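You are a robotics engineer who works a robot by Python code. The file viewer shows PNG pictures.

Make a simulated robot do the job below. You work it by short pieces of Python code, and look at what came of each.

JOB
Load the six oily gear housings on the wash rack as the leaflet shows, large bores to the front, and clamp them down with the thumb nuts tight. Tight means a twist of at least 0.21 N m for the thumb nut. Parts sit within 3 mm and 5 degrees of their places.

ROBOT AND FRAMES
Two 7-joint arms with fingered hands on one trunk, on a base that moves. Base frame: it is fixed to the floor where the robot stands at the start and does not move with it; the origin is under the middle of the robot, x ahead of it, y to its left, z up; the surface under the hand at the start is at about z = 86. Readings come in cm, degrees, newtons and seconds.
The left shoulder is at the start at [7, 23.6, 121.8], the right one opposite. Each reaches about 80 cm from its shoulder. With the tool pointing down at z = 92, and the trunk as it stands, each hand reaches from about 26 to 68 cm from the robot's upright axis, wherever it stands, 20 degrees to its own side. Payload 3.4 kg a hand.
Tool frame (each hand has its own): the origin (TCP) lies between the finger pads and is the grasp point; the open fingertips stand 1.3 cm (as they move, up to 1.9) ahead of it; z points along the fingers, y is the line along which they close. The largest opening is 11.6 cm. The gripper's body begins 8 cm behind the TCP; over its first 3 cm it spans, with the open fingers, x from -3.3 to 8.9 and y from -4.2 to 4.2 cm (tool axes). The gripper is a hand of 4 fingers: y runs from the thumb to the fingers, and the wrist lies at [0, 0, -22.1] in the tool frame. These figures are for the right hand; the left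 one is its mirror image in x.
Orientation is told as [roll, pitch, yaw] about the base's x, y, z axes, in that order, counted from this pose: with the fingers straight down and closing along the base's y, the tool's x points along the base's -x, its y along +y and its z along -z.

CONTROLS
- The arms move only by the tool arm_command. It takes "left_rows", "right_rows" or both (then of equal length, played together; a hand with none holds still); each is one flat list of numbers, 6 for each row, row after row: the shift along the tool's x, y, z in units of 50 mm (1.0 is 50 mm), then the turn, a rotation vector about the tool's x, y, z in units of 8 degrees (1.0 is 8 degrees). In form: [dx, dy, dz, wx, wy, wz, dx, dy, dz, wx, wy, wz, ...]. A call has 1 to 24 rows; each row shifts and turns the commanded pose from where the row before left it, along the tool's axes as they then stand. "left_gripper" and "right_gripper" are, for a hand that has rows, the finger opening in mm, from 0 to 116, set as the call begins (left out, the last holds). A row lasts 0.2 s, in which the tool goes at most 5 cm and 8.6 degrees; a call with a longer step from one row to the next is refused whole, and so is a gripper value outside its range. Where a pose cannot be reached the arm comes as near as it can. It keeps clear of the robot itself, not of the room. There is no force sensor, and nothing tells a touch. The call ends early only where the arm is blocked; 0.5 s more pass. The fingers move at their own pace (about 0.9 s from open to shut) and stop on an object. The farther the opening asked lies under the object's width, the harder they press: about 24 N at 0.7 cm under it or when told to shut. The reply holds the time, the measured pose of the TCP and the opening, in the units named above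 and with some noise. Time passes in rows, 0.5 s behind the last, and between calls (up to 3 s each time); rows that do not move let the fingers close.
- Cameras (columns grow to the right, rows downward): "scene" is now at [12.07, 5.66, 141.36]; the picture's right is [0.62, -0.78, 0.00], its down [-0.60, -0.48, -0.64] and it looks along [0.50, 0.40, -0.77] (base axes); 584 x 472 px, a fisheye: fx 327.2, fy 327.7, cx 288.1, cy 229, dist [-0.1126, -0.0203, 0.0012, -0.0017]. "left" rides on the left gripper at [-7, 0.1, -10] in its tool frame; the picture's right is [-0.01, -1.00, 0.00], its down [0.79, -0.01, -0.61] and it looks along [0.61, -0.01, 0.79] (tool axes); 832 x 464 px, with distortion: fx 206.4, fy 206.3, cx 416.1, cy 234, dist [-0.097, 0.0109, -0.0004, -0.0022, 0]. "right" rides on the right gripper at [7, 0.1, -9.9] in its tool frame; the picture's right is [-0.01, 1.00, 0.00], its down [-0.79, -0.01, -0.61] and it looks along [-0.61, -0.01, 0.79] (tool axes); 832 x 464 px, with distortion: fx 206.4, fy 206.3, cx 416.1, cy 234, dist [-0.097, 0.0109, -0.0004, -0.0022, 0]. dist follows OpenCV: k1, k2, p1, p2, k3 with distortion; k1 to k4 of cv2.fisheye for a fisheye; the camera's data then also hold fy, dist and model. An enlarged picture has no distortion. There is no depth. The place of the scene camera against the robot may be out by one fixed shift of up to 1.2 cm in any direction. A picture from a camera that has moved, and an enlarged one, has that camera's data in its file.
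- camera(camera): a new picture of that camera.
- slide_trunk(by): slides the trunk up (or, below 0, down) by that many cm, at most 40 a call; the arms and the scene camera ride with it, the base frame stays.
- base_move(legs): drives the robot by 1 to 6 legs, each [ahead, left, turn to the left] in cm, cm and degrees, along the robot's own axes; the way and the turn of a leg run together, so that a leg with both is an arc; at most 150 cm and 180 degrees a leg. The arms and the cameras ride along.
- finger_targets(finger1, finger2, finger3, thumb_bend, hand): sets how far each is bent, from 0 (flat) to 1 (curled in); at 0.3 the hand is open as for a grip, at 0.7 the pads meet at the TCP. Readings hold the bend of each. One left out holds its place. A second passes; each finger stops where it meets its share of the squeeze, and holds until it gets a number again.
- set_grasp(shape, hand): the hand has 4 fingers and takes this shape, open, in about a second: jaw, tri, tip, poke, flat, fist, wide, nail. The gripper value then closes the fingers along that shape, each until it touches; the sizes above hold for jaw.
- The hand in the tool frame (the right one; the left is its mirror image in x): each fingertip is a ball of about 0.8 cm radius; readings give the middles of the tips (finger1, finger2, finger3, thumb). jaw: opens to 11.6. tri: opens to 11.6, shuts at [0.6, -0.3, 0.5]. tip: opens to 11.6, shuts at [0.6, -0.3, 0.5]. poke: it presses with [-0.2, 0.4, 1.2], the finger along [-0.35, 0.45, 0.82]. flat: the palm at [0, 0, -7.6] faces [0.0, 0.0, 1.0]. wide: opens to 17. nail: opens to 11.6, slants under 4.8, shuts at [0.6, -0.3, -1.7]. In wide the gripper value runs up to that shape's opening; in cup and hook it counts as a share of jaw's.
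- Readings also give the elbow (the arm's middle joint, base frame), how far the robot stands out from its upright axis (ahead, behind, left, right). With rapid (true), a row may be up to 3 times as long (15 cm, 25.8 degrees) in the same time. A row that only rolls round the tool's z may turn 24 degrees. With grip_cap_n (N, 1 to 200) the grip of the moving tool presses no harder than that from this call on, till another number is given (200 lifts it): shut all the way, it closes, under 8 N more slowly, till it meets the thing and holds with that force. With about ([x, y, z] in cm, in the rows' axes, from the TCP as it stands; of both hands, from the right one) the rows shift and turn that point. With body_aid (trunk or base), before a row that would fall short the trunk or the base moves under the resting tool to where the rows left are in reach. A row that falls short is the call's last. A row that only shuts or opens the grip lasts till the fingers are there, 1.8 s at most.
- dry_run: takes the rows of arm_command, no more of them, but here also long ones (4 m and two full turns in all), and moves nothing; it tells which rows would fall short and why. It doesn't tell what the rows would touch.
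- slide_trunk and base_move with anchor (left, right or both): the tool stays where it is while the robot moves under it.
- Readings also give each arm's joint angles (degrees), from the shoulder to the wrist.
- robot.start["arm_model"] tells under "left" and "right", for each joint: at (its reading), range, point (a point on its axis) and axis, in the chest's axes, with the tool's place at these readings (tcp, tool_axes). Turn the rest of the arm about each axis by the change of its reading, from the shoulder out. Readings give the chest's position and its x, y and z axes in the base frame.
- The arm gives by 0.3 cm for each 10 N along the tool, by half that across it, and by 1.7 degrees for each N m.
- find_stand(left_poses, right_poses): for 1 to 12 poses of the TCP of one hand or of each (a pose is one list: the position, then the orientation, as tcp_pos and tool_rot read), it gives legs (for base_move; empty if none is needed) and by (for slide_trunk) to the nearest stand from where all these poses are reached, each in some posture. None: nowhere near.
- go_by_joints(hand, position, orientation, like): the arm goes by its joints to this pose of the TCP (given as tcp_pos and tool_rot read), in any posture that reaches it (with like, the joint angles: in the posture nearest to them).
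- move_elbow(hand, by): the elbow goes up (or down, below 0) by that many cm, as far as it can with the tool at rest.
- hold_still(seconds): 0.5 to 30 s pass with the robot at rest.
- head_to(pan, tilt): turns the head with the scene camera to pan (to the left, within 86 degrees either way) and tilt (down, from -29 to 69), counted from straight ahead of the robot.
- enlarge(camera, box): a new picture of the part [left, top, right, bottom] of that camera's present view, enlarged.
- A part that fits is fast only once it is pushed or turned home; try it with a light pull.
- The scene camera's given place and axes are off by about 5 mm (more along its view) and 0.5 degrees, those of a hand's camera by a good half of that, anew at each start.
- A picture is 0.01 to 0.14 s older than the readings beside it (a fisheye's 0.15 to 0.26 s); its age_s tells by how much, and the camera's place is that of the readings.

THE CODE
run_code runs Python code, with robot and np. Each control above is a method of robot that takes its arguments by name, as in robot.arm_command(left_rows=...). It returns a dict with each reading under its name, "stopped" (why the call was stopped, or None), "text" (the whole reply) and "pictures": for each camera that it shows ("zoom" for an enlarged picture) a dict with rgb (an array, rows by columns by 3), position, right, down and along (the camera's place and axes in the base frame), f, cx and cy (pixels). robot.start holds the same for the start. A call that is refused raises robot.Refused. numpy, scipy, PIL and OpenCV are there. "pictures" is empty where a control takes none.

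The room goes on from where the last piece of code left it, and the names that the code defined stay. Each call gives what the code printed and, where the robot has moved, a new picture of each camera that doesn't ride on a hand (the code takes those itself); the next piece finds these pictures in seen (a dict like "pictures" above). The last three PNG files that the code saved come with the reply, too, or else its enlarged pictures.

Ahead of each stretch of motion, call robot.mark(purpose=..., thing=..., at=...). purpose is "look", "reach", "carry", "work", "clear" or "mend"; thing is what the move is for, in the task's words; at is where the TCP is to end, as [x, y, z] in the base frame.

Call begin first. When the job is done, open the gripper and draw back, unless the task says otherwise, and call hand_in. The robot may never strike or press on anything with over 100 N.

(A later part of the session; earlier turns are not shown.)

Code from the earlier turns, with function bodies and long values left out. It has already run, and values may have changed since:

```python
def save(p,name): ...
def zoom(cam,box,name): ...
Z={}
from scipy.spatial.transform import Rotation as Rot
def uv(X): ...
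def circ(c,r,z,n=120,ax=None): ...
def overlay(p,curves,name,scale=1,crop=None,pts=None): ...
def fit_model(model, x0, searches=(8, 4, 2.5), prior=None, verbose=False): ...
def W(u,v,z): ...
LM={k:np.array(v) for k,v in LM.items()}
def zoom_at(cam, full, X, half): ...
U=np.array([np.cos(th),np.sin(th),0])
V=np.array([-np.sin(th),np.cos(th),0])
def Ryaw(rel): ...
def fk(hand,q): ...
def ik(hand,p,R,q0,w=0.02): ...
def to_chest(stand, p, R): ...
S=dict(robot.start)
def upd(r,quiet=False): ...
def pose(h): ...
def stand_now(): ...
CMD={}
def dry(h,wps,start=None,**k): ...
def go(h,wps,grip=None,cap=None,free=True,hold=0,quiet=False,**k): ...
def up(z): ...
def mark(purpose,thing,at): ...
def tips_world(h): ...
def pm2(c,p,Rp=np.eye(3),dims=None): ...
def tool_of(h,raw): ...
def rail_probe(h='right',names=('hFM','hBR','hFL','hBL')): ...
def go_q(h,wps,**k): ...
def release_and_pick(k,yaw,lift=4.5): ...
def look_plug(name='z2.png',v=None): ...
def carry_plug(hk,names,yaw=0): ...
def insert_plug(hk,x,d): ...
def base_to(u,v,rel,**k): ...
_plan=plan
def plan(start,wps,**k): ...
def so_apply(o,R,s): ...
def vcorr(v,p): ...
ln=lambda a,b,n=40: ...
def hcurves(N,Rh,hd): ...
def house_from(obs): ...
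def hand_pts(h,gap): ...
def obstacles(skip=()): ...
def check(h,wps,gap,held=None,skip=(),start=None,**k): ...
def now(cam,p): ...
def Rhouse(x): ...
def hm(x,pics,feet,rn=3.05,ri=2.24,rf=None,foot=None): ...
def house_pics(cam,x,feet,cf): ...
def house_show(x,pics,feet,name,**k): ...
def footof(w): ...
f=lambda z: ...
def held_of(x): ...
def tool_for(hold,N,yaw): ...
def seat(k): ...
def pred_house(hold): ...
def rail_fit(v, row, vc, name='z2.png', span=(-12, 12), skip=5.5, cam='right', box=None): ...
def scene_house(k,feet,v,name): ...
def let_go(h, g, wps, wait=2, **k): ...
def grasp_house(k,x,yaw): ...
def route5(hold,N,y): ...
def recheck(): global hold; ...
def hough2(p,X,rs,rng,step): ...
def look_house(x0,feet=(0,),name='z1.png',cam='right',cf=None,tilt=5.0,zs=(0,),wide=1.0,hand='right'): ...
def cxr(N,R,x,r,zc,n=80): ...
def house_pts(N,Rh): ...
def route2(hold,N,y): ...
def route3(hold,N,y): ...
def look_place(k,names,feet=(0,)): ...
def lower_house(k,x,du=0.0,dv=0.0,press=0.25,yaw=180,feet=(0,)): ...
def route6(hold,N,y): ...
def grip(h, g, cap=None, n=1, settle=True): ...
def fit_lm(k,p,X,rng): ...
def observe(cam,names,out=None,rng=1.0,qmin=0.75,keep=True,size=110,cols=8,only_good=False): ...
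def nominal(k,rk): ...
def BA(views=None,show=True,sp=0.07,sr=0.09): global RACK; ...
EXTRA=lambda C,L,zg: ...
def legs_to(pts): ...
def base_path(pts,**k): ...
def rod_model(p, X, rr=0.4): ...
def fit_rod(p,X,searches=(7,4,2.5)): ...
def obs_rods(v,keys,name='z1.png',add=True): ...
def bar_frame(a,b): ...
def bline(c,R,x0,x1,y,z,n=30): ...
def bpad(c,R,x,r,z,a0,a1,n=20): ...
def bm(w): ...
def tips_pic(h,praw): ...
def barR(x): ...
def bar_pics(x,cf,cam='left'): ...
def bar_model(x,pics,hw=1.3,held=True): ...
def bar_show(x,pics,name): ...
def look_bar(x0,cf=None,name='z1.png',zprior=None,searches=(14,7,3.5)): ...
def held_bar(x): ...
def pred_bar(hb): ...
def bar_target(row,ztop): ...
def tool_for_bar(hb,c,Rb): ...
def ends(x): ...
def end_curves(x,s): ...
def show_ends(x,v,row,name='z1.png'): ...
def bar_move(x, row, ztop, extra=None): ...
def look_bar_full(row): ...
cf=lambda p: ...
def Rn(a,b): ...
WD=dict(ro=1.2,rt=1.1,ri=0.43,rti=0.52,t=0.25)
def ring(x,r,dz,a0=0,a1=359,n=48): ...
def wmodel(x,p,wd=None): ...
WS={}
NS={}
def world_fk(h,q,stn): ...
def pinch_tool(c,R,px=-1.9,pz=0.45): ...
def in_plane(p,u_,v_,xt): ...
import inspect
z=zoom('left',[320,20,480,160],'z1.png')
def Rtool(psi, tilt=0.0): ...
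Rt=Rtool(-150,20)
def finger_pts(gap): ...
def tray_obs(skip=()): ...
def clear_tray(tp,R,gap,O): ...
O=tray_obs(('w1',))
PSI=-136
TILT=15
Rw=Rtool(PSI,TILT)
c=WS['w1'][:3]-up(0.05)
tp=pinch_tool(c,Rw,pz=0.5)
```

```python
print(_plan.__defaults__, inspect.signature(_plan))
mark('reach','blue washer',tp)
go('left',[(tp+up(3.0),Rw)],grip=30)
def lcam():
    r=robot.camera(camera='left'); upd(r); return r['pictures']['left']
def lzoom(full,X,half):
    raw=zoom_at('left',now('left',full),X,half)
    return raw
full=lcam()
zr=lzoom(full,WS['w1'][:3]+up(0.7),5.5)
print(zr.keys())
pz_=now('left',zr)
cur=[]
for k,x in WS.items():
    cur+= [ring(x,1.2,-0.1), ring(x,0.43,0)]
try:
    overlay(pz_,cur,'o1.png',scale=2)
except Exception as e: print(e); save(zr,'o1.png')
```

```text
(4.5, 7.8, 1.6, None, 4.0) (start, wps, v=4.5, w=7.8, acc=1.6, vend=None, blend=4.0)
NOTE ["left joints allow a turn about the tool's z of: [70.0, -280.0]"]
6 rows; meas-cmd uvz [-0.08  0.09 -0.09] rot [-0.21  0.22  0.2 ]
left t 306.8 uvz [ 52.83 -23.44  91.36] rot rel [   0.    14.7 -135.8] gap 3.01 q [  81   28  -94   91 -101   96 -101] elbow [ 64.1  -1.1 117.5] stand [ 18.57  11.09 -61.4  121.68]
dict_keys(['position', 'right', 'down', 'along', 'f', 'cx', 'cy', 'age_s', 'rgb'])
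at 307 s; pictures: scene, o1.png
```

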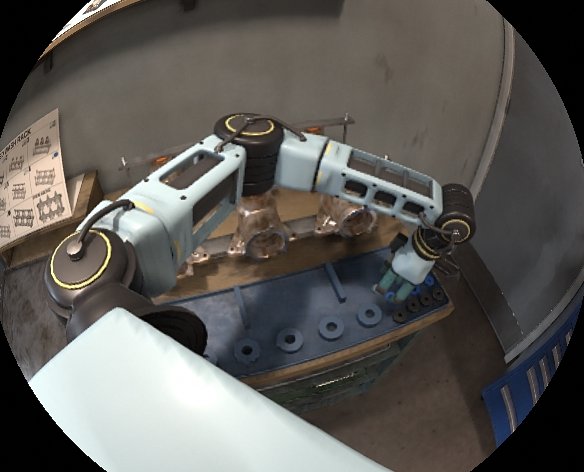

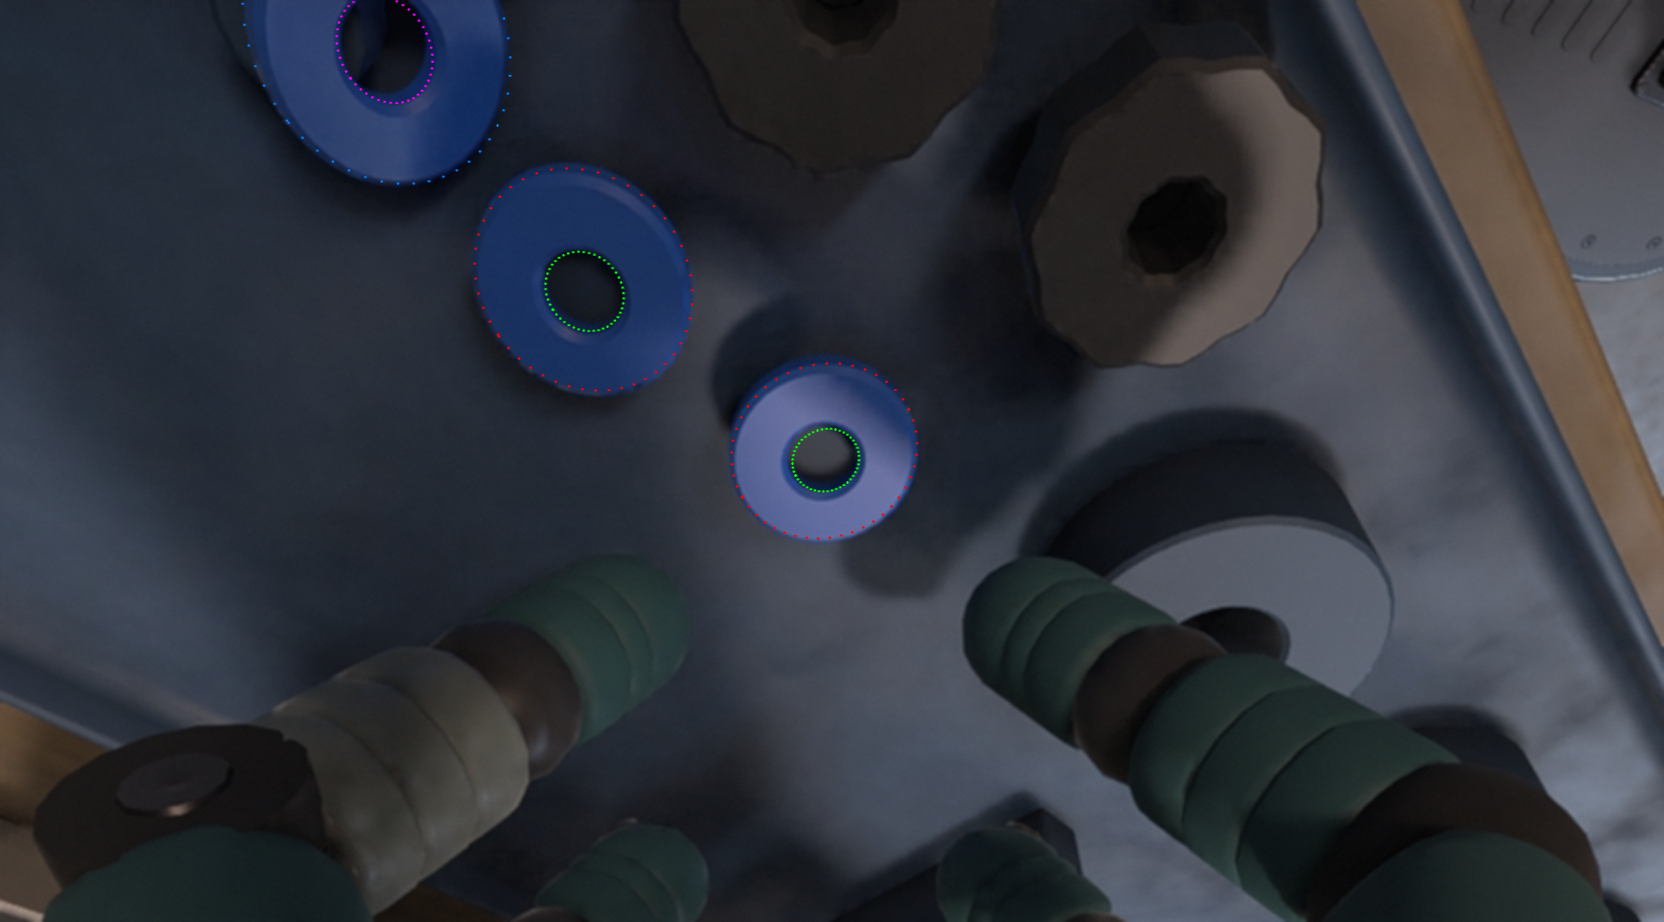

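```python
pA=now('left',z)   # hover zoom
pB=pz_
Z['w_hover']=pA; Z['w_low1']=pB
print(wmodel(WS['w1'],pB)[0][2] if len(wmodel(WS['w1'],pB)[0])>2 else None, len(wmodel(WS['w1'],pB)))
for k in ['w1','w2']:
    for vs_ in ([pA,pB],[pA,pB,Z['sA_w']]):
        o=fit_model(lambda x: sum([wmodel(x,p) for p in vs_],[]), WS[k], searches=(5,3,2))
        print(k,np.round(uv(o[0][:3]),2),np.round(o[0][3:],1),o[1:])
    print('   was',np.round(uv(WS[k][:3]),2),np.round(WS[k][3:],1))
print(S['left_fingertips'],S['left_bend'])
```

```text
{'minstr': 1.2, 'chan': (-0.5, -0.25, 0.75), 'pol': -1, 'inner': array([57.06, -5.15, 87.53])} 6
w1 [ 51.68 -24.76  87.62] [ 4.6 -6.4] ((0.49, 121, 176),)
w1 [ 51.69 -24.71  87.54] [  1.4 -10. ] ((0.7, 176, 264),)
   was [ 51.68 -24.71  87.53] [-2.7 -6.8]
w2 [ 52.12 -28.12  87.55] [ 1.2 -5.1] ((0.4, 148, 176),)
w2 [ 52.14 -28.1   87.48] [-1.2 -4.6] ((0.42, 216, 260),)
   was [ 52.14 -28.1   87.47] [-2.4 -2.9]
[[-1.82, 2.32, 0.36], [1.93, 2.29, 0.54], [1.88, -2.32, 0.5], [-1.99, -2.26, 0.6]] [0.6, 0.6, 0.6, 0.6]
at 307 s; pictures: none, as the robot has not moved
```

```python
c=W(51.68,-24.74,87.50)
tp=pinch_tool(c,Rw,pz=0.5)
mark('reach','blue washer',tp)
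go('left',[(tp,Rw,1.5)])
grip('left',17,cap=6,n=5)
print(S['left_fingertips'],S['left_bend'])
full=lcam()
zr=lzoom(full,c,4.5); pz_=now('left',zr)
overlay(pz_,[ring(WS['w1'],1.2,-0.1),ring(WS['w1'],0.43,0)],'o1.png',scale=1.5)
```

```text
NOTE ["left joints allow a turn about the tool's z of: [70.0, -280.0]"]
3 rows; meas-cmd uvz [-0.09 -0.07 -0.08] rot [-0.21  0.22  0.2 ]
left t 307.9 uvz [ 52.82 -23.62  88.39] rot rel [   0.    14.7 -135.8] gap 3.01 q [  78   27  -96   89 -103   93 -101] elbow [ 63.5  -1.2 116.3] stand [ 18.57  11.09 -61.4  121.68]
gap 1.84 tips [[-1.85, 1.96, 0.51], [1.91, 1.33, 0.27], [1.86, -1.39, 0.26], [-1.95, -1.63, 0.57]]
[[-1.85, 1.96, 0.51], [1.91, 1.33, 0.27], [1.86, -1.39, 0.26], [-1.95, -1.63, 0.57]] [0.62, 0.66, 0.67, 0.64]
at 310 s; pictures: scene, o1.png
```

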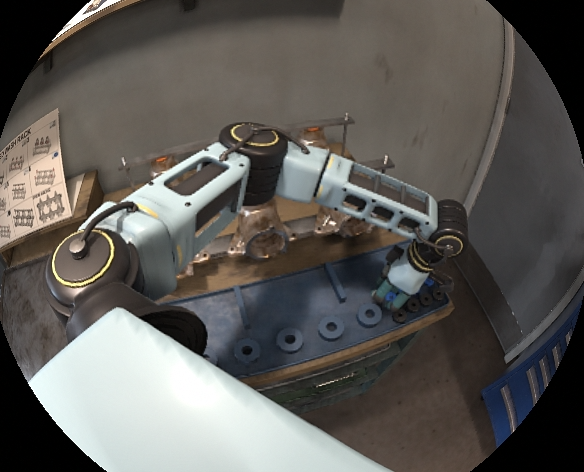

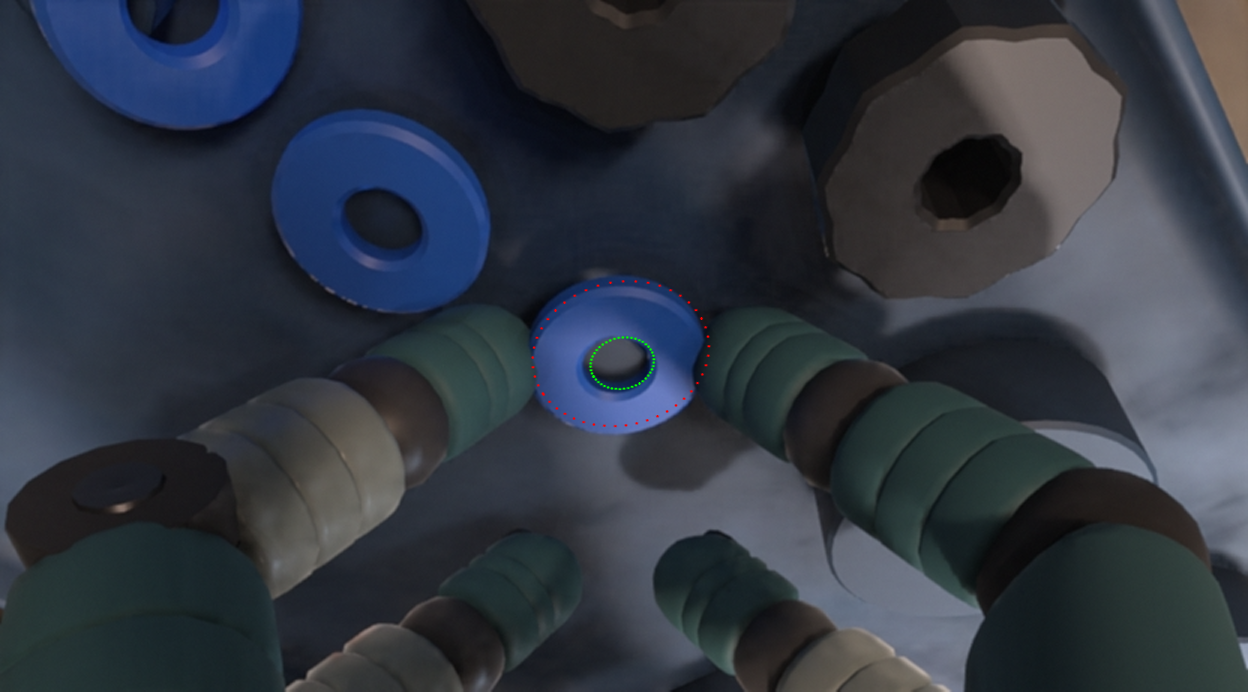

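```python
mark('carry','blue washer',LM['tFL']+up(1))
go('left',[(tp+up(2.4),Rw,0.8)])
def held_washer(x0=None,name='o1.png',half=3.5):
    full=lcam()
    raw=None
    tp_,tR_=pose('left')
    ft=np.array(S['left_fingertips'])
    cg=tp_+tR_@np.array([-1.9,(ft[0,1]+ft[3,1])/2,0.5])
    raw=lzoom(full,cg,half); p=now('left',raw)
    tp_,tR_=tool_of('left',raw)
    cg=tp_+tR_@np.array([-1.9,(ft[0,1]+ft[3,1])/2,0.5])
    x=np.r_[cg+up(0.1),0,0] if x0 is None else x0
    return raw,p,x,tp_,tR_
raw,p,x,tp_,tR_=held_washer()
o=fit_model(lambda x:wmodel(x,p),x,searches=(14,8,4,2.5))
x=o[0]; print(np.round(uv(x[:3]),2),np.round(x[3:],1),o[1:], 'in tool',np.round(tR_.T@(x[:3]-tp_),2))
overlay(p,[m[1] for m in wmodel(x,p)],'o1.png',scale=1.5)
print(S['left_fingertips'])
```

```text
NOTE ["left joints allow a turn about the tool's z of: [70.0, -280.0]"]
4 rows; meas-cmd uvz [ 0.   -0.02  0.07] rot [-0.21  0.22  0.2 ]
left t 311.5 uvz [ 52.91 -23.57  90.94] rot rel [   0.    14.7 -135.8] gap 1.83 q [  80   28  -94   90 -101   96 -101] elbow [ 64.   -1.2 117.5] stand [ 18.57  11.09 -61.4  121.68]
[ 51.64 -24.98  90.29] [ 2.4 -3.8] ((0.45, 58, 76),) in tool [-1.95  0.07  0.09]
[[-1.88, 2.04, 0.49], [1.94, 1.51, 0.41], [1.85, -1.52, 0.43], [-1.95, -1.63, 0.57]]
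at 312 s; pictures: scene, o1.png
```

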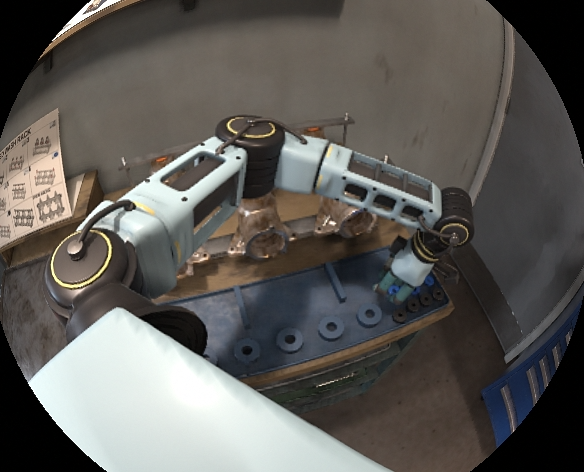

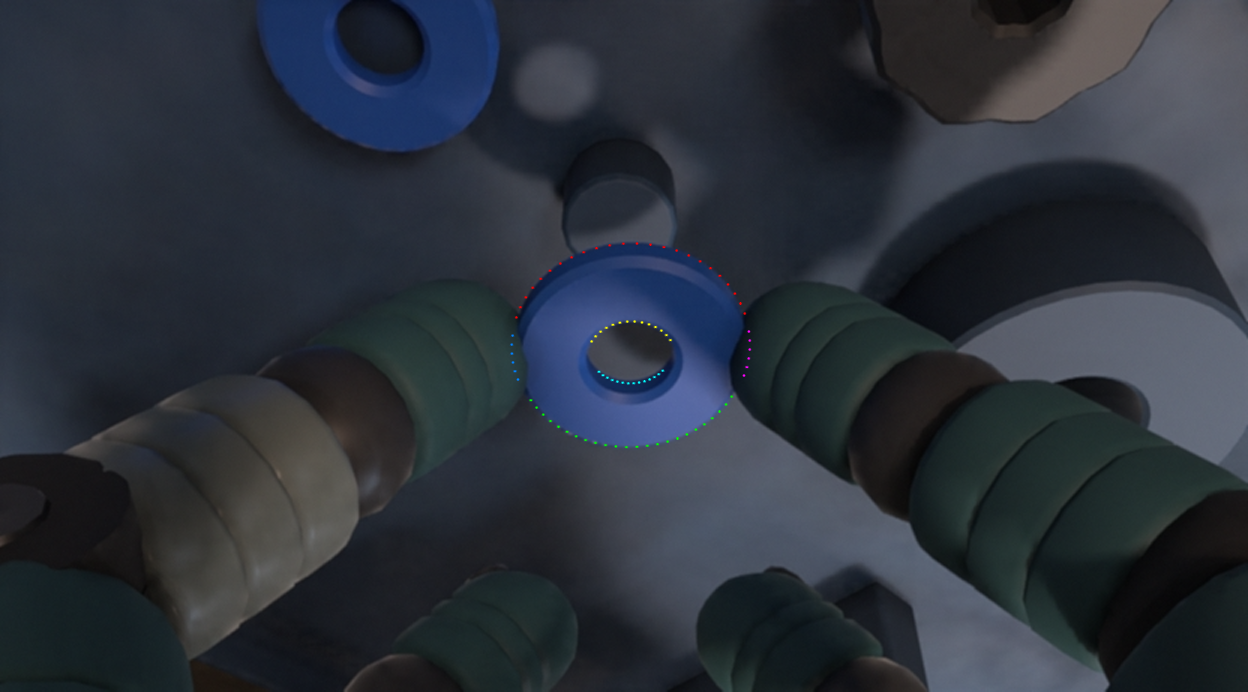

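```python
def held_fix(x,p,tp_,tR_,zt=0.38):
    # slide the fitted centre along the camera ray to the known depth in the tool
    o_=np.array(p['position']); d=x[:3]-o_
    ot=tR_.T@(o_-tp_); dt=tR_.T@d
    s=(zt-ot[2])/dt[2]
    ct=ot+s*dt
    n=tR_.T@(Rn(x[3],x[4])@np.array([0,0,1.]))
    return ct,n
print(type(Rn(1,2)))
ct,nt=held_fix(x,p,tp_,tR_); print(np.round(ct,2),np.round(nt,3), np.round(Rw.T@[0,0,1],3))
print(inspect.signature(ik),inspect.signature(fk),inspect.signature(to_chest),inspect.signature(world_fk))
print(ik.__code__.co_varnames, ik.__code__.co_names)
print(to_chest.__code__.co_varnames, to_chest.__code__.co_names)
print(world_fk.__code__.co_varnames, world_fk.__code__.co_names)
for nm in('tFL','tBL'):
  for psi in (-110,-90,-60,-30):
    R=Rtool(psi,15); t_=LM[nm]+up(1.2)-R@ct
    import io,contextlib
    with contextlib.redirect_stdout(io.StringIO()):
        r=dry('left',[(W(56,-15,106),Rtool((psi-136)/2,15)),(W(68,15,110),R),(t_+up(2),R),(t_-up(2.2),R)])
    print(nm,psi,r['text'][:200].split('left fingertips')[0])
```

```text
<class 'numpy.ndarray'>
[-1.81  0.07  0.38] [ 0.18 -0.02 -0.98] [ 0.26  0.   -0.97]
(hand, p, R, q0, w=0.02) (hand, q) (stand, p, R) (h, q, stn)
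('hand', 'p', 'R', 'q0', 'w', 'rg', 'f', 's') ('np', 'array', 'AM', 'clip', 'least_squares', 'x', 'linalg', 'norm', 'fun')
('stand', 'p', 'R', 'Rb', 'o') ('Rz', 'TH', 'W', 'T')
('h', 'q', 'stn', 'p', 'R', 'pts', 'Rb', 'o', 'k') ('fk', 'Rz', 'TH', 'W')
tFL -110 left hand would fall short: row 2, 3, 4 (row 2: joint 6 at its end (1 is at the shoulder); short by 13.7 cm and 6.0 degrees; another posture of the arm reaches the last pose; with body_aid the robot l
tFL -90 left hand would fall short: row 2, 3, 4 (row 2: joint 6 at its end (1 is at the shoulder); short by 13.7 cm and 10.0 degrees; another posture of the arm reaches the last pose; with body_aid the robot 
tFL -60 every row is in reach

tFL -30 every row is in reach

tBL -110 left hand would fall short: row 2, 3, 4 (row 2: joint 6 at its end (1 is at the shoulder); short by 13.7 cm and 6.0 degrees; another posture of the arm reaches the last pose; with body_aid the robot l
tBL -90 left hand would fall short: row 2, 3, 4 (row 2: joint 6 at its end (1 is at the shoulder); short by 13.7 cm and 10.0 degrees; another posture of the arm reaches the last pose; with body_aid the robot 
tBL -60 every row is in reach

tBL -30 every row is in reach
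at 312 s; pictures: scene
```

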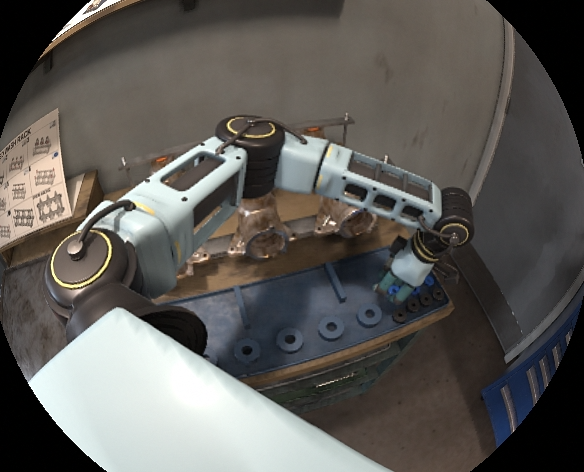

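```python
def follow(h,poses,stn=None,q0=None):
    stn=stand_now() if stn is None else stn
    q=np.array(S[h+'_joint angles']) if q0 is None else np.array(q0)
    Q=[]
    for p_,R_ in poses:
        pc,Rc=to_chest(stn,p_,R_)
        o=ik(h,pc,Rc,q)
        q=o[0]; Q.append(np.r_[q,o[1:]])
    return np.array(Q)
print(stand_now(), type(CMD['left']), len(CMD['left']))
R=Rtool(-60,15)
def level(R,nt):
    n=R@nt; ax=np.cross(n,[0,0,1.]); s=np.linalg.norm(ax)
    return Rot.from_rotvec(ax/s*np.arcsin(s)).as_matrix()@R if s>1e-6 else R
R=level(R,nt)
t_=LM['tFL']+up(1.6)-R@ct
wps=[(W(55,-20,101),Rtool(-125,13)),(W(64,0,109.5),Rtool(-85,11)),(t_+up(1.5)+(W(0,-3,0)-W(0,0,0)),R),(t_,R)]
ps=plan(CMD['left'],wps)
print(len(ps),type(ps[0]))
Q=follow('left',ps); print(np.round(Q[::2],0))
print(check('left',wps,2.0))
print(dry('left',wps)['text'][:100])
```

```text
[ 18.57  11.09 -61.4  121.68] <class 'tuple'> 2
17 <class 'tuple'>
[[  81.   28.  -94.   90. -100.   97. -101.    0.]
 [  86.   36.  -89.   98.  -94.  103.  -94.    0.]
 [  90.   49.  -85.  109.  -87.  107.  -84.    0.]
 [  92.   66.  -81.  120.  -81.  110.  -75.    0.]
 [  96.   83.  -78.  126.  -75.  114.  -70.    0.]
 [  82.  103.  -64.  129.  -74.  114.  -77.    0.]
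 [  84.  120.  -68.  127.  -76.  113.  -88.    0.]
 [  85.  131.  -71.  120.  -80.  112.  -99.    0.]
 [  86.  136.  -74.  119.  -83.  110. -105.    0.]]
17 rows; near: {'rodFL': (1.3, [73, 26, 108])}
None
dry: every row is in reach
left fingertips at the last pose, as now bent (base frame): [[61.7, 50.1, 106.6], [58.6, 52.2, 107.3], [56.6, 49.8, 107.4], [59.3, 47.2, 106.6]]
every row is in reach
left fingertips at the last pose, as now bent (base frame): [[61.7, 50.1, 106.
at 312 s; pictures: scene
```

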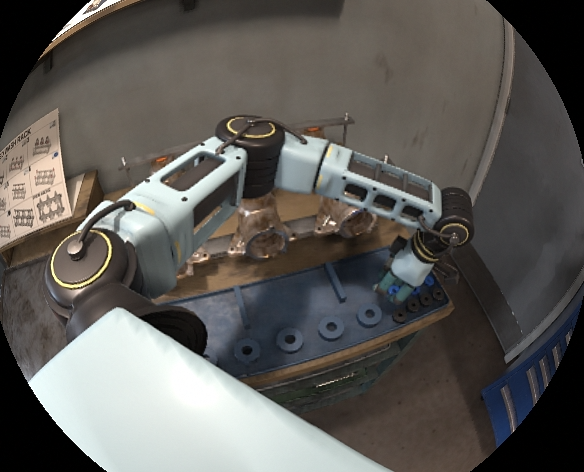

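```python
wps=[(W(55,-20,100),Rtool(-122,13)),(W(64,0,107),Rtool(-82,11)),(t_+up(1.2)+(W(-1,-3,0)-W(0,0,0)),R),(t_,R,2.0)]
mark('carry','blue washer',LM['tFL']-up(0.8)-R@ct)
go('left',wps)
Rplace=R
raw,p,x,tp_,tR_=held_washer(half=4.5)
x0=np.r_[tp_+tR_@ct,0,0]
o=fit_model(lambda x:wmodel(x,p),x0,searches=(10,6,4,2.5)); x=o[0]
print(np.round(uv(x[:3]),2),np.round(x[3:],1),o[1:])
ct2,nt2=held_fix(x,p,tp_,tR_); print(np.round(ct2,2),np.round(nt2,3))
def rodc(X):
    return [circ(X,0.3) if False else np.array([X+np.array([0.3*np.cos(a),0.3*np.sin(a),0]) for a in np.linspace(0,2*np.pi,24)]), np.array([X+np.array([0.39*np.cos(a),0.39*np.sin(a),-2.02]) for a in np.linspace(0,2*np.pi,24)])]
overlay(p,[m[1] for m in wmodel(x,p)]+rodc(LM['tFL']),'o1.png',scale=1.5)
```

```text
NOTE ["left joints allow a turn about the tool's z of: [60.0, -280.0]"]
17 rows; meas-cmd uvz [-0.13  0.02 -0.15] rot [-0.07 -0.17 -0.06]
left t 316.3 uvz [ 72.6   25.97 107.46] rot rel [ -1.1  10.  -60.3] gap 1.65 q [  74  141  -71  121  -77  101 -107] elbow [ 50.9  41.2 128.1] stand [ 18.57  11.09 -61.4  121.88]
[ 73.54  24.56 106.83] [2.5 0.4] ((0.17, 68, 75),)
[-1.74  0.12  0.38] [ 0.13 -0.04 -0.99]
at 316 s; pictures: scene, o1.png
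```

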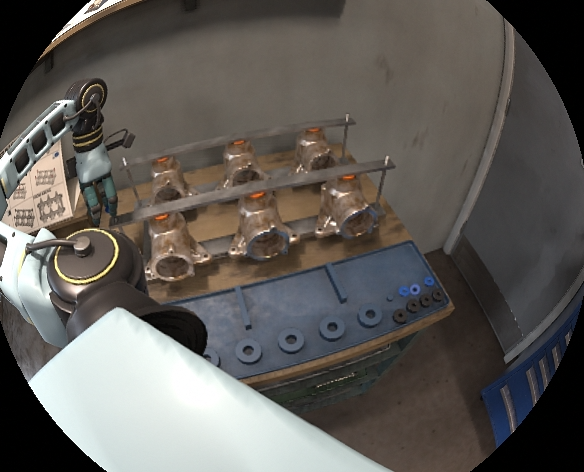

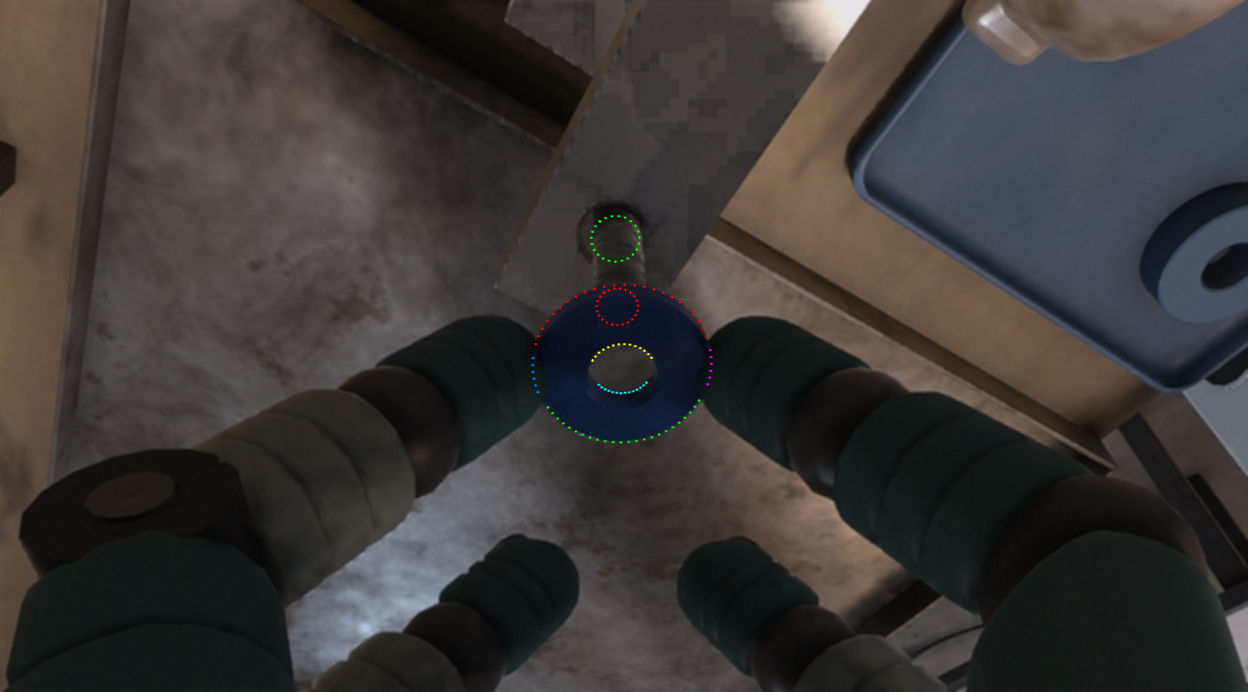

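```python
print('in tool',np.round(tR_.T@(x[:3]-tp_),2))
def szoom(X,half):
    r=robot.camera(camera='scene'); upd(r); full=r['pictures']['scene']
    raw=zoom_at('scene',now('scene',full),X,half)
    return now('scene',raw)
ps_=szoom(LM['tFL']+up(0.3),4.0)
xw=x.copy()
def bright(p,g=0.6):
    q=dict(p); q['rgb']=(255*(p['rgb']/255.)**g).astype(np.uint8); return q
overlay(bright(ps_),[ring(xw,1.2,0),ring(xw,0.43,0)]+rodc(LM['tFL']),'o2.png',scale=1.6)
zr=lzoom(lcam(),LM['tFL']-up(0.5),2.2); pr_=now('left',zr)
overlay(bright(pr_,0.5),rodc(LM['tFL']),'o1.png',scale=1.3)
```

```text
in tool [-1.73  0.12  0.38]
at 316 s; pictures: o2.png, o1.png
```

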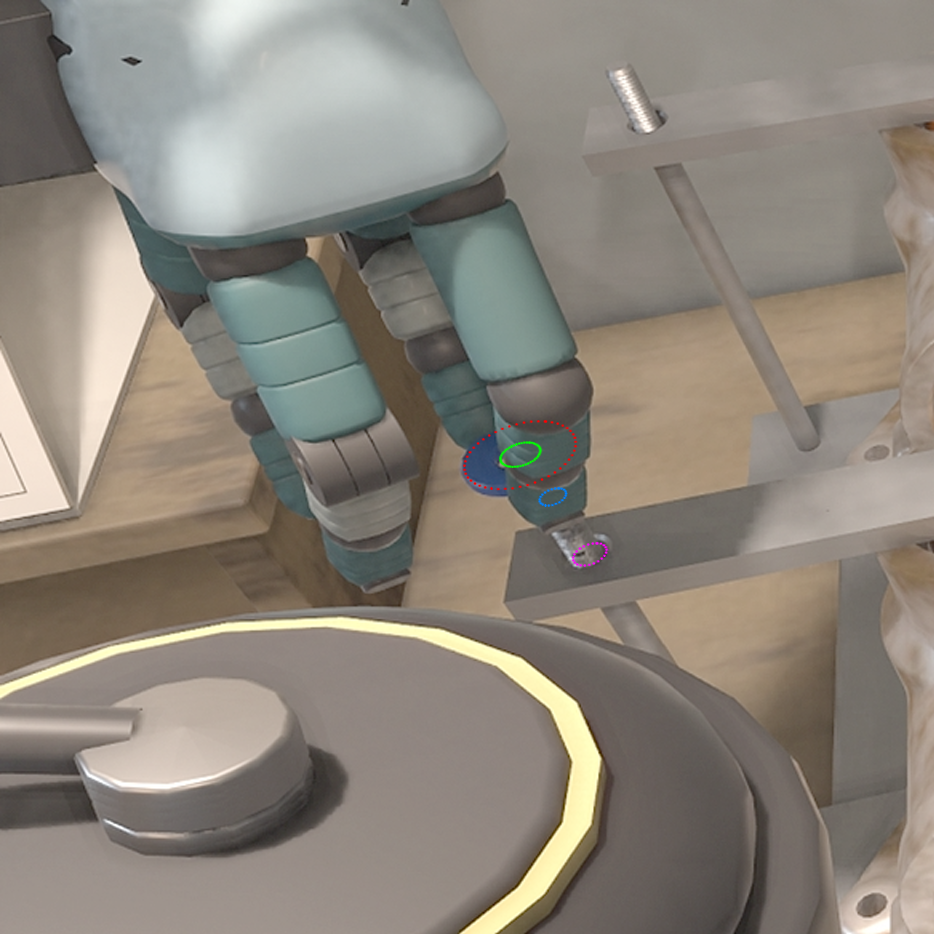

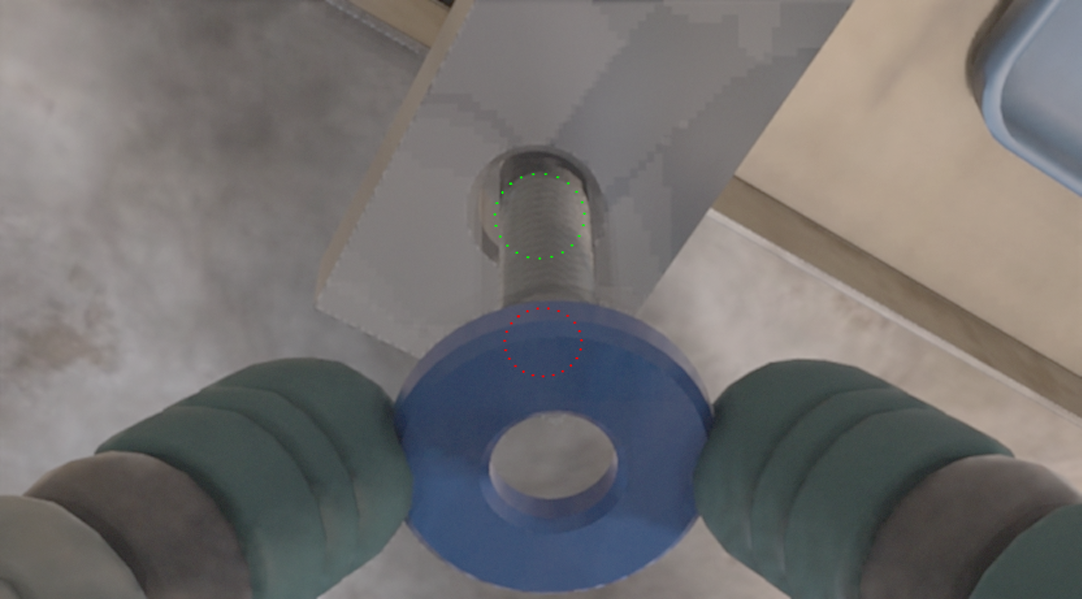

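```python
def rod_sides(p,X,z0=-1.9,z1=-0.5,rr=0.39,n=14):
    o_=np.array(p['position']); d=X-o_; d[2]=0; d/=np.linalg.norm(d); s=np.array([-d[1],d[0],0])
    out=[]
    for sg in(-1,1):
        P=np.array([X+sg*rr*s+up(z_) for z_ in np.linspace(z0,z1,n)])
        out.append((p,P,dict(minstr=0.6)))
    return out,s
def rel_fit(p,xw0,X,z1=-0.5):
    o=fit_model(lambda x:wmodel(x,p),xw0,searches=(12,7,4,2.5)); xw=o[0]
    s=rod_sides(p,X)[1]
    o2=fit_model(lambda a:rod_sides(p,X+a[0]*s,z1=z1,rr=a[1])[0],[0,0.39],searches=(9,5,3))
    return xw,X+o2[0][0]*s,s,o[1:],o2
xw,Xr,s,e1,o2=rel_fit(pr_,x,LM['tFL'])
tp_,tR_=tool_of('left',zr)
ct3,nt3=held_fix(xw,pr_,tp_,tR_); cw_=tp_+tR_@ct3
print(np.round(uv(xw[:3]),2),np.round(xw[3:],1),np.round(ct3,2),np.round(uv(cw_),2),np.round(uv(Xr),2),e1,o2)
print('lateral',(Xr-cw_)@s,'s',uv(s+W(0,0,0))-uv(W(0,0,0)))
overlay(bright(pr_,0.5),[m[1] for m in wmodel(xw,pr_)]+[m[1] for m in rod_sides(pr_,Xr,rr=o2[0][1])[0]]+rodc(Xr),'o1.png',scale=1.3)
```

```text
[ 73.56  24.5  106.91] [1.5 0.3] [-1.73  0.11  0.38] [ 73.53  24.55 106.84] [ 73.58  24.46 105.32] ((0.43, 55, 74),) (array([0.06, 0.37]), (0.22, 22, 25))
lateral 0.00357648632683383 s [-0.85 -0.53  0.  ]
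at 316 s; pictures: o1.png
```

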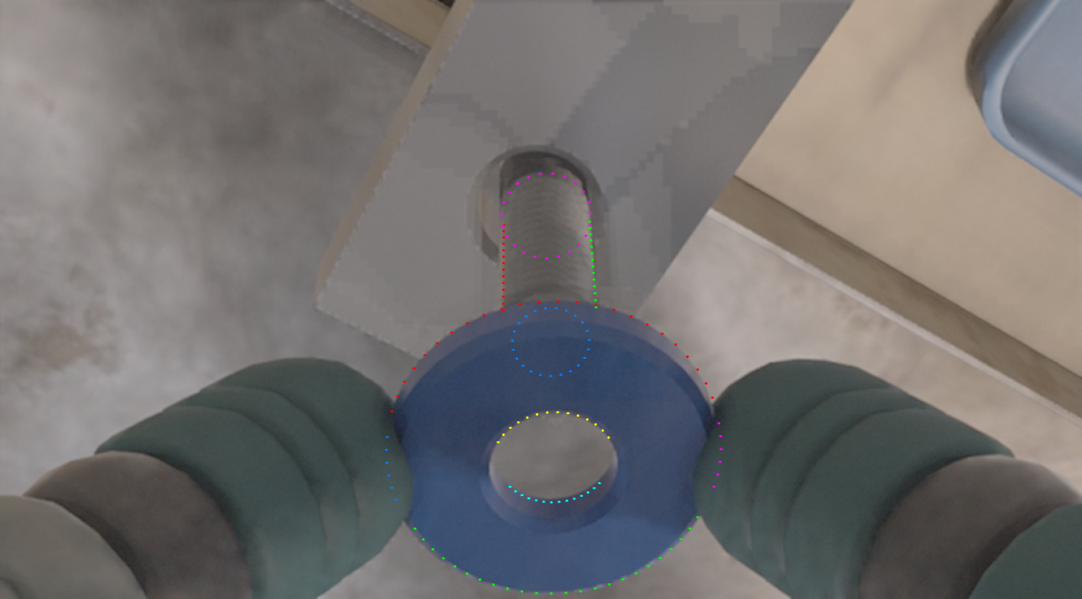

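```python
def shift(h,d,vmax=1.0,**k):
    p_,R_=CMD[h]
    return go(h,[(p_+np.array(d),R_,vmax)],**k)
def dW(du,dv,dz=0): return du*np.array(U)+dv*np.array(V)+up(dz)
print(dW(1,0),W(1,0,0)-W(0,0,0))
shift('left',dW(0.03,-0.05,-1.25),0.8)
zr=lzoom(lcam(),LM['tFL']-up(0.3),2.2); pr_=now('left',zr)
tp_,tR_=tool_of('left',zr)
xw,Xr,s,e1,o2=rel_fit(pr_,np.r_[tp_+tR_@ct3,1,0],LM['tFL'],z1=-1.4) if False else (fit_model(lambda x:wmodel(x,pr_),np.r_[tp_+tR_@ct3,1,0],searches=(8,4,2.5))[0],Xr,s,0,0)
print(np.round(uv(xw[:3]),2),np.round(xw[3:],1),np.round(tR_.T@(xw[:3]-tp_),2))
overlay(bright(pr_,0.5),[ring(xw,0.43,0),ring(xw,0.43,-0.25)]+rodc(Xr),'o1.png',scale=1.3)
```

```text
[0.94 0.35 0.  ] [0.94 0.35 0.  ]
NOTE ["left joints allow a turn about the tool's z of: [60.0, -280.0]"]
2 rows; meas-cmd uvz [-0.12  0.1  -0.13] rot [ 0.02 -0.12 -0.16]
left t 317.1 uvz [ 72.64  26.   106.23] rot rel [ -1.1  10.1 -60.4] gap 1.65 q [  74  141  -74  121  -78   99 -107] elbow [ 51.3  41.7 127.8] stand [ 18.57  11.09 -61.4  121.88]
[ 73.71  24.48 105.73] [1.9 0.4] [-1.77  0.11  0.31]
at 317 s; pictures: scene, o1.png
```

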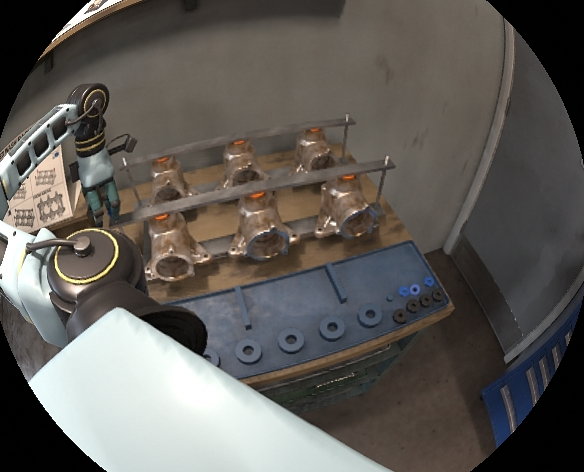

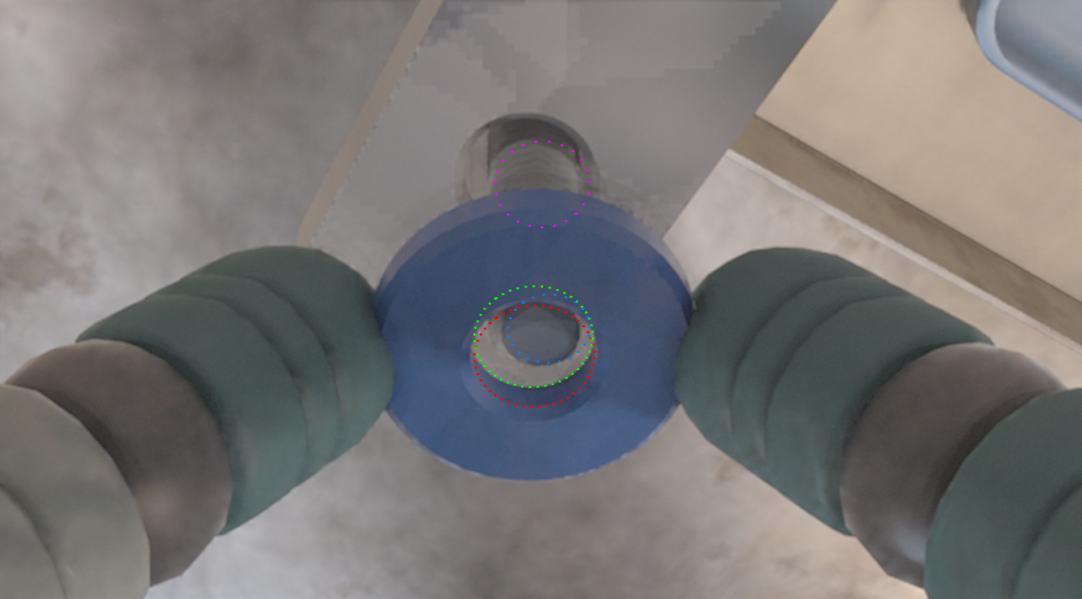

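```python
shift('left',0.04*s+up(-1.25),0.6)
zr=lzoom(lcam(),LM['tFL']-up(0.8),2.6); pr_=now('left',zr)
save(bright(pr_,0.5),'o1.png'); print(S['left_fingertips'])
```

```text
NOTE ["left joints allow a turn about the tool's z of: [60.0, -280.0]"]
3 rows; meas-cmd uvz [-0.15  0.08 -0.08] rot [ 0.02 -0.12 -0.16]
left t 318.0 uvz [ 72.57  25.96 105.03] rot rel [ -1.1  10.1 -60.4] gap 1.65 q [  74  141  -76  122  -80   97 -107] elbow [ 50.8  41.6 127.6] stand [ 18.57  11.09 -61.4  121.88]
[[-1.85, 1.9, 0.49], [1.94, 1.51, 0.41], [1.91, -1.64, 0.41], [-1.95, -1.63, 0.57]]
at 318 s; pictures: scene, o1.png
```

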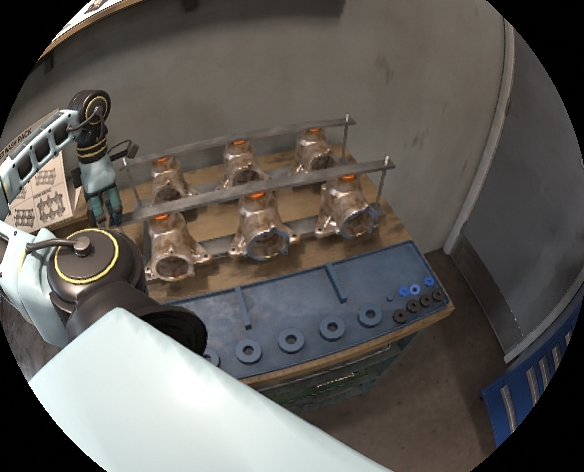

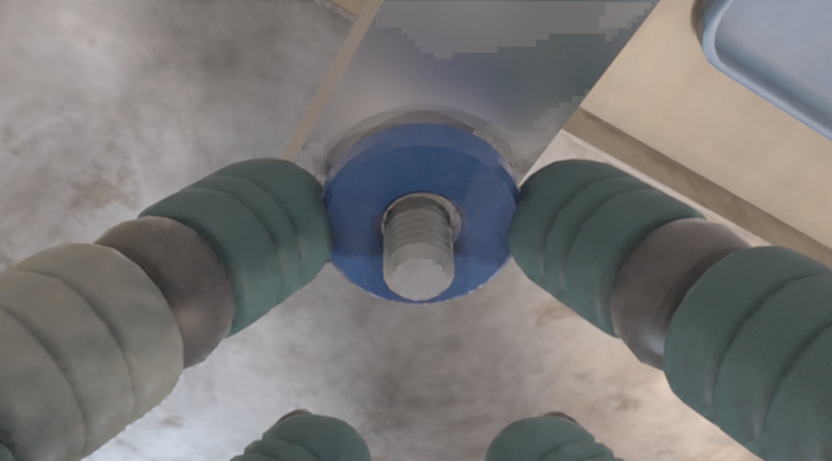

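```python
ps_=szoom(W(50,-29,87.5),8.0)
for k in ['w2','w3','w4']:
    vs_=[pA,ps_]+([pB] if k!='w4' else [])
    o=fit_model(lambda x: sum([wmodel(x,p) for p in vs_],[]), WS[k], searches=(5,3,2))
    print(k,np.round(uv(o[0][:3]),2),np.round(o[0][3:],1),o[1:]); WS[k]=o[0]
overlay(bright(ps_),[ring(WS[k],1.2,-0.1) for k in ['w2','w3','w4']],'o1.png',scale=2)
PED={'p1':WS.pop('w1')}
def tray_obs(skip=()):
    O={}
    for k,x in WS.items():
        if k not in skip: O[k]=(x[0],x[1],1.2,x[2]+(0.45 if k=='w3' else 0.05))
    for k,x in NS.items():
        if k not in skip: O[k]=(x[0],x[1],1.52,x[2]+0.1)
    for k,x in PED.items(): O[k]=(x[0],x[1],0.85,87.35)
    for i,v_ in enumerate([-18.6,-10.8]):
        c=W(49.8,v_,0); O['s%d'%i]=(c[0],c[1],2.45,88.15)
    return O
c=WS['w2'][:3]-up(0.03); O=tray_obs(('w2',))
for tilt in (8,15):
  for psi in range(-150,-40,6):
    R=Rtool(psi,tilt); tp=pinch_tool(c,R,pz=0.5)
    res=clear_tray(tp,R,3.0,O); k=min(res,key=res.get)
    print(tilt,psi,k,round(res[k],2),end=' | ')
  print()
```

```text
w2 [ 52.14 -28.11  87.5 ] [ 2.5 -5.6] ((0.5, 166, 227),)
w3 [ 51.77 -30.56  87.32] [-35.9  -6.2] ((0.68, 128, 189),)
w4 [ 52.21 -34.95  87.36] [  0.4 -10.3] ((0.43, 101, 139),)
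8 -150 w3 -0.42 | 8 -144 w3 -0.18 | 8 -138 w3 0.05 | 8 -132 p1 0.17 | 8 -126 n2 -0.07 | 8 -120 n2 -0.33 | 8 -114 n2 -0.58 | 8 -108 n2 -0.78 | 8 -102 n2 -0.8 | 8 -96 n2 -0.89 | 8 -90 n2 -0.9 | 8 -84 n2 -0.83 | 8 -78 n2 -0.78 | 8 -72 n2 -0.58 | 8 -66 n1 -0.45 | 8 -60 n2 -0.37 | 8 -54 n2 -0.78 | 8 -48 n2 -1.08 | 8 -42 n2 -1.08 | 
15 -150 w3 -0.45 | 15 -144 w3 -0.21 | 15 -138 w3 0.03 | 15 -132 n2 0.08 | 15 -126 n2 -0.2 | 15 -120 n2 -0.43 | 15 -114 n2 -0.66 | 15 -108 n2 -0.81 | 15 -102 n2 -0.83 | 15 -96 n2 -0.9 | 15 -90 n2 -0.89 | 15 -84 n2 -0.81 | 15 -78 n2 -0.73 | 15 -72 n2 -0.5 | 15 -66 n1 -0.3 | 15 -60 n2 -0.28 | 15 -54 n2 -0.61 | 15 -48 n2 -0.62 | 15 -42 w3 -0.66 |
at 318 s; pictures: o1.png
```

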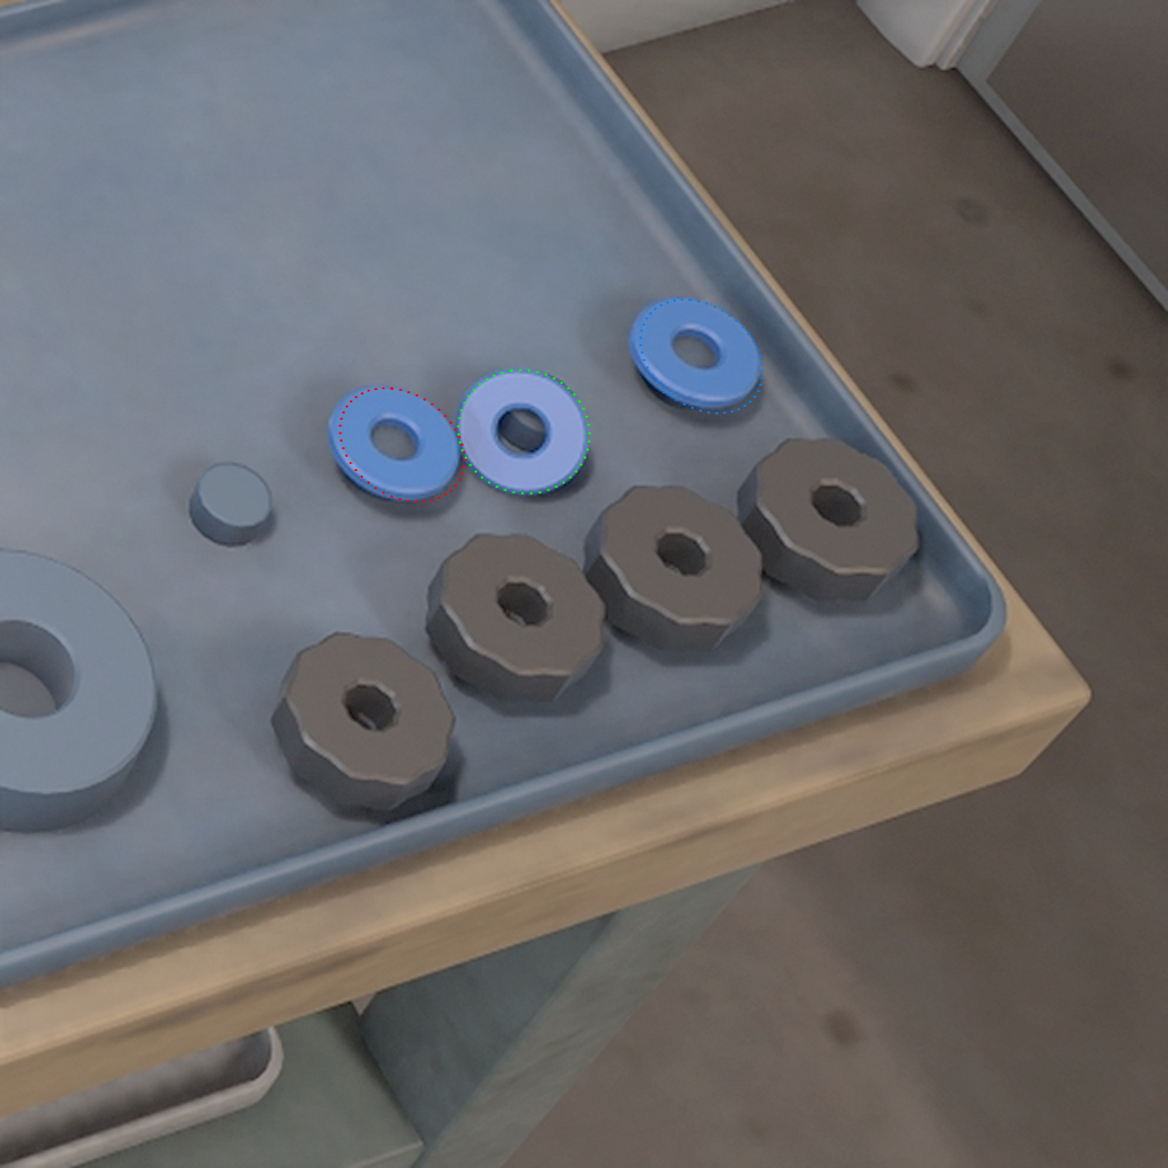

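```python
WS['w3']=np.r_[W(51.7,-30.72,87.3),-22,-12]; WS['w4']=np.r_[W(52.19,-34.94,87.43),-2,-3]
Rw=Rtool(-134,10)
c=W(52.13,-28.11,87.47); tp=pinch_tool(c,Rw,pz=0.5)
p0,R0_=CMD['left']
mark('clear','blue washer',p0+up(3.2))
let_go('left',30,[(p0+up(3.2),R0_)],wait=3)
zr=lzoom(lcam(),LM['tFL']-up(1.5),3.2); save(bright(now('left',zr),0.5),'o2.png')
wps=[(W(64,0,107),Rtool(-82,10)),(W(55,-22,99),Rtool(-122,10)),(tp+up(3.0),Rw)]
print(dry('left',wps)['text'][:60])
mark('reach','blue washer',tp)
go('left',wps)
zr=lzoom(lcam(),WS['w2'][:3]+up(0.5)+dW(0,-1),6); pC=now('left',zr)
for k in ['w2','w3','w4']:
    vs_=[pA,pC]+([pB] if k!='w4' else [])
    o=fit_model(lambda x: sum([wmodel(x,p) for p in vs_],[]), WS[k], searches=(7,4,2))
    print(k,np.round(uv(o[0][:3]),2),np.round(o[0][3:],1),o[1:]); WS[k]=o[0]
overlay(bright(pC),[ring(WS[k],1.2,-0.1) for k in ['w2','w3','w4']],'o1.png',scale=1.6)
```

```text
left t 320.5 uvz [ 72.64  25.94 108.07] rot rel [ -1.1  10.1 -60.3] gap 3.09 q [  75  140  -71  120  -77  102 -107] elbow [ 50.8  41.6 127.8] stand [ 18.57  11.09 -61.4  122.14]
dry: every row is in reach
left fingertips at the last pose, as now bent (base frame): [[60.7, -9.1, 90.4], [62.2, -5.7, 91.2], [58.0, -3.8, 91.1], [56.5, -7.3, 90.5]]
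every row is in reach
left fingertips at the last pose, as n
NOTE ["left joints allow a turn about the tool's z of: [60.0, -290.0]"]
16 rows; meas-cmd uvz [-0.17 -0.11 -0.15] rot [-0.07  0.07  0.1 ]
left t 324.3 uvz [ 53.2  -26.93  91.14] rot rel [   0.     9.9 -133.9] gap 3.09 q [  77   25  -89   83 -104   94 -104] elbow [ 63.1  -1.7 116.3] stand [ 18.57  11.09 -61.4  122.17]
w2 [ 52.12 -28.12  87.56] [ 2.4 -4.3] ((0.61, 197, 264),)
w3 [ 51.67 -30.71  87.36] [-24.8 -13.4] ((0.87, 122, 212),)
w4 [ 52.17 -34.94  87.42] [-2.9 -6.5] ((0.46, 131, 157),)
at 324 s; pictures: scene, o2.png, o1.png
```

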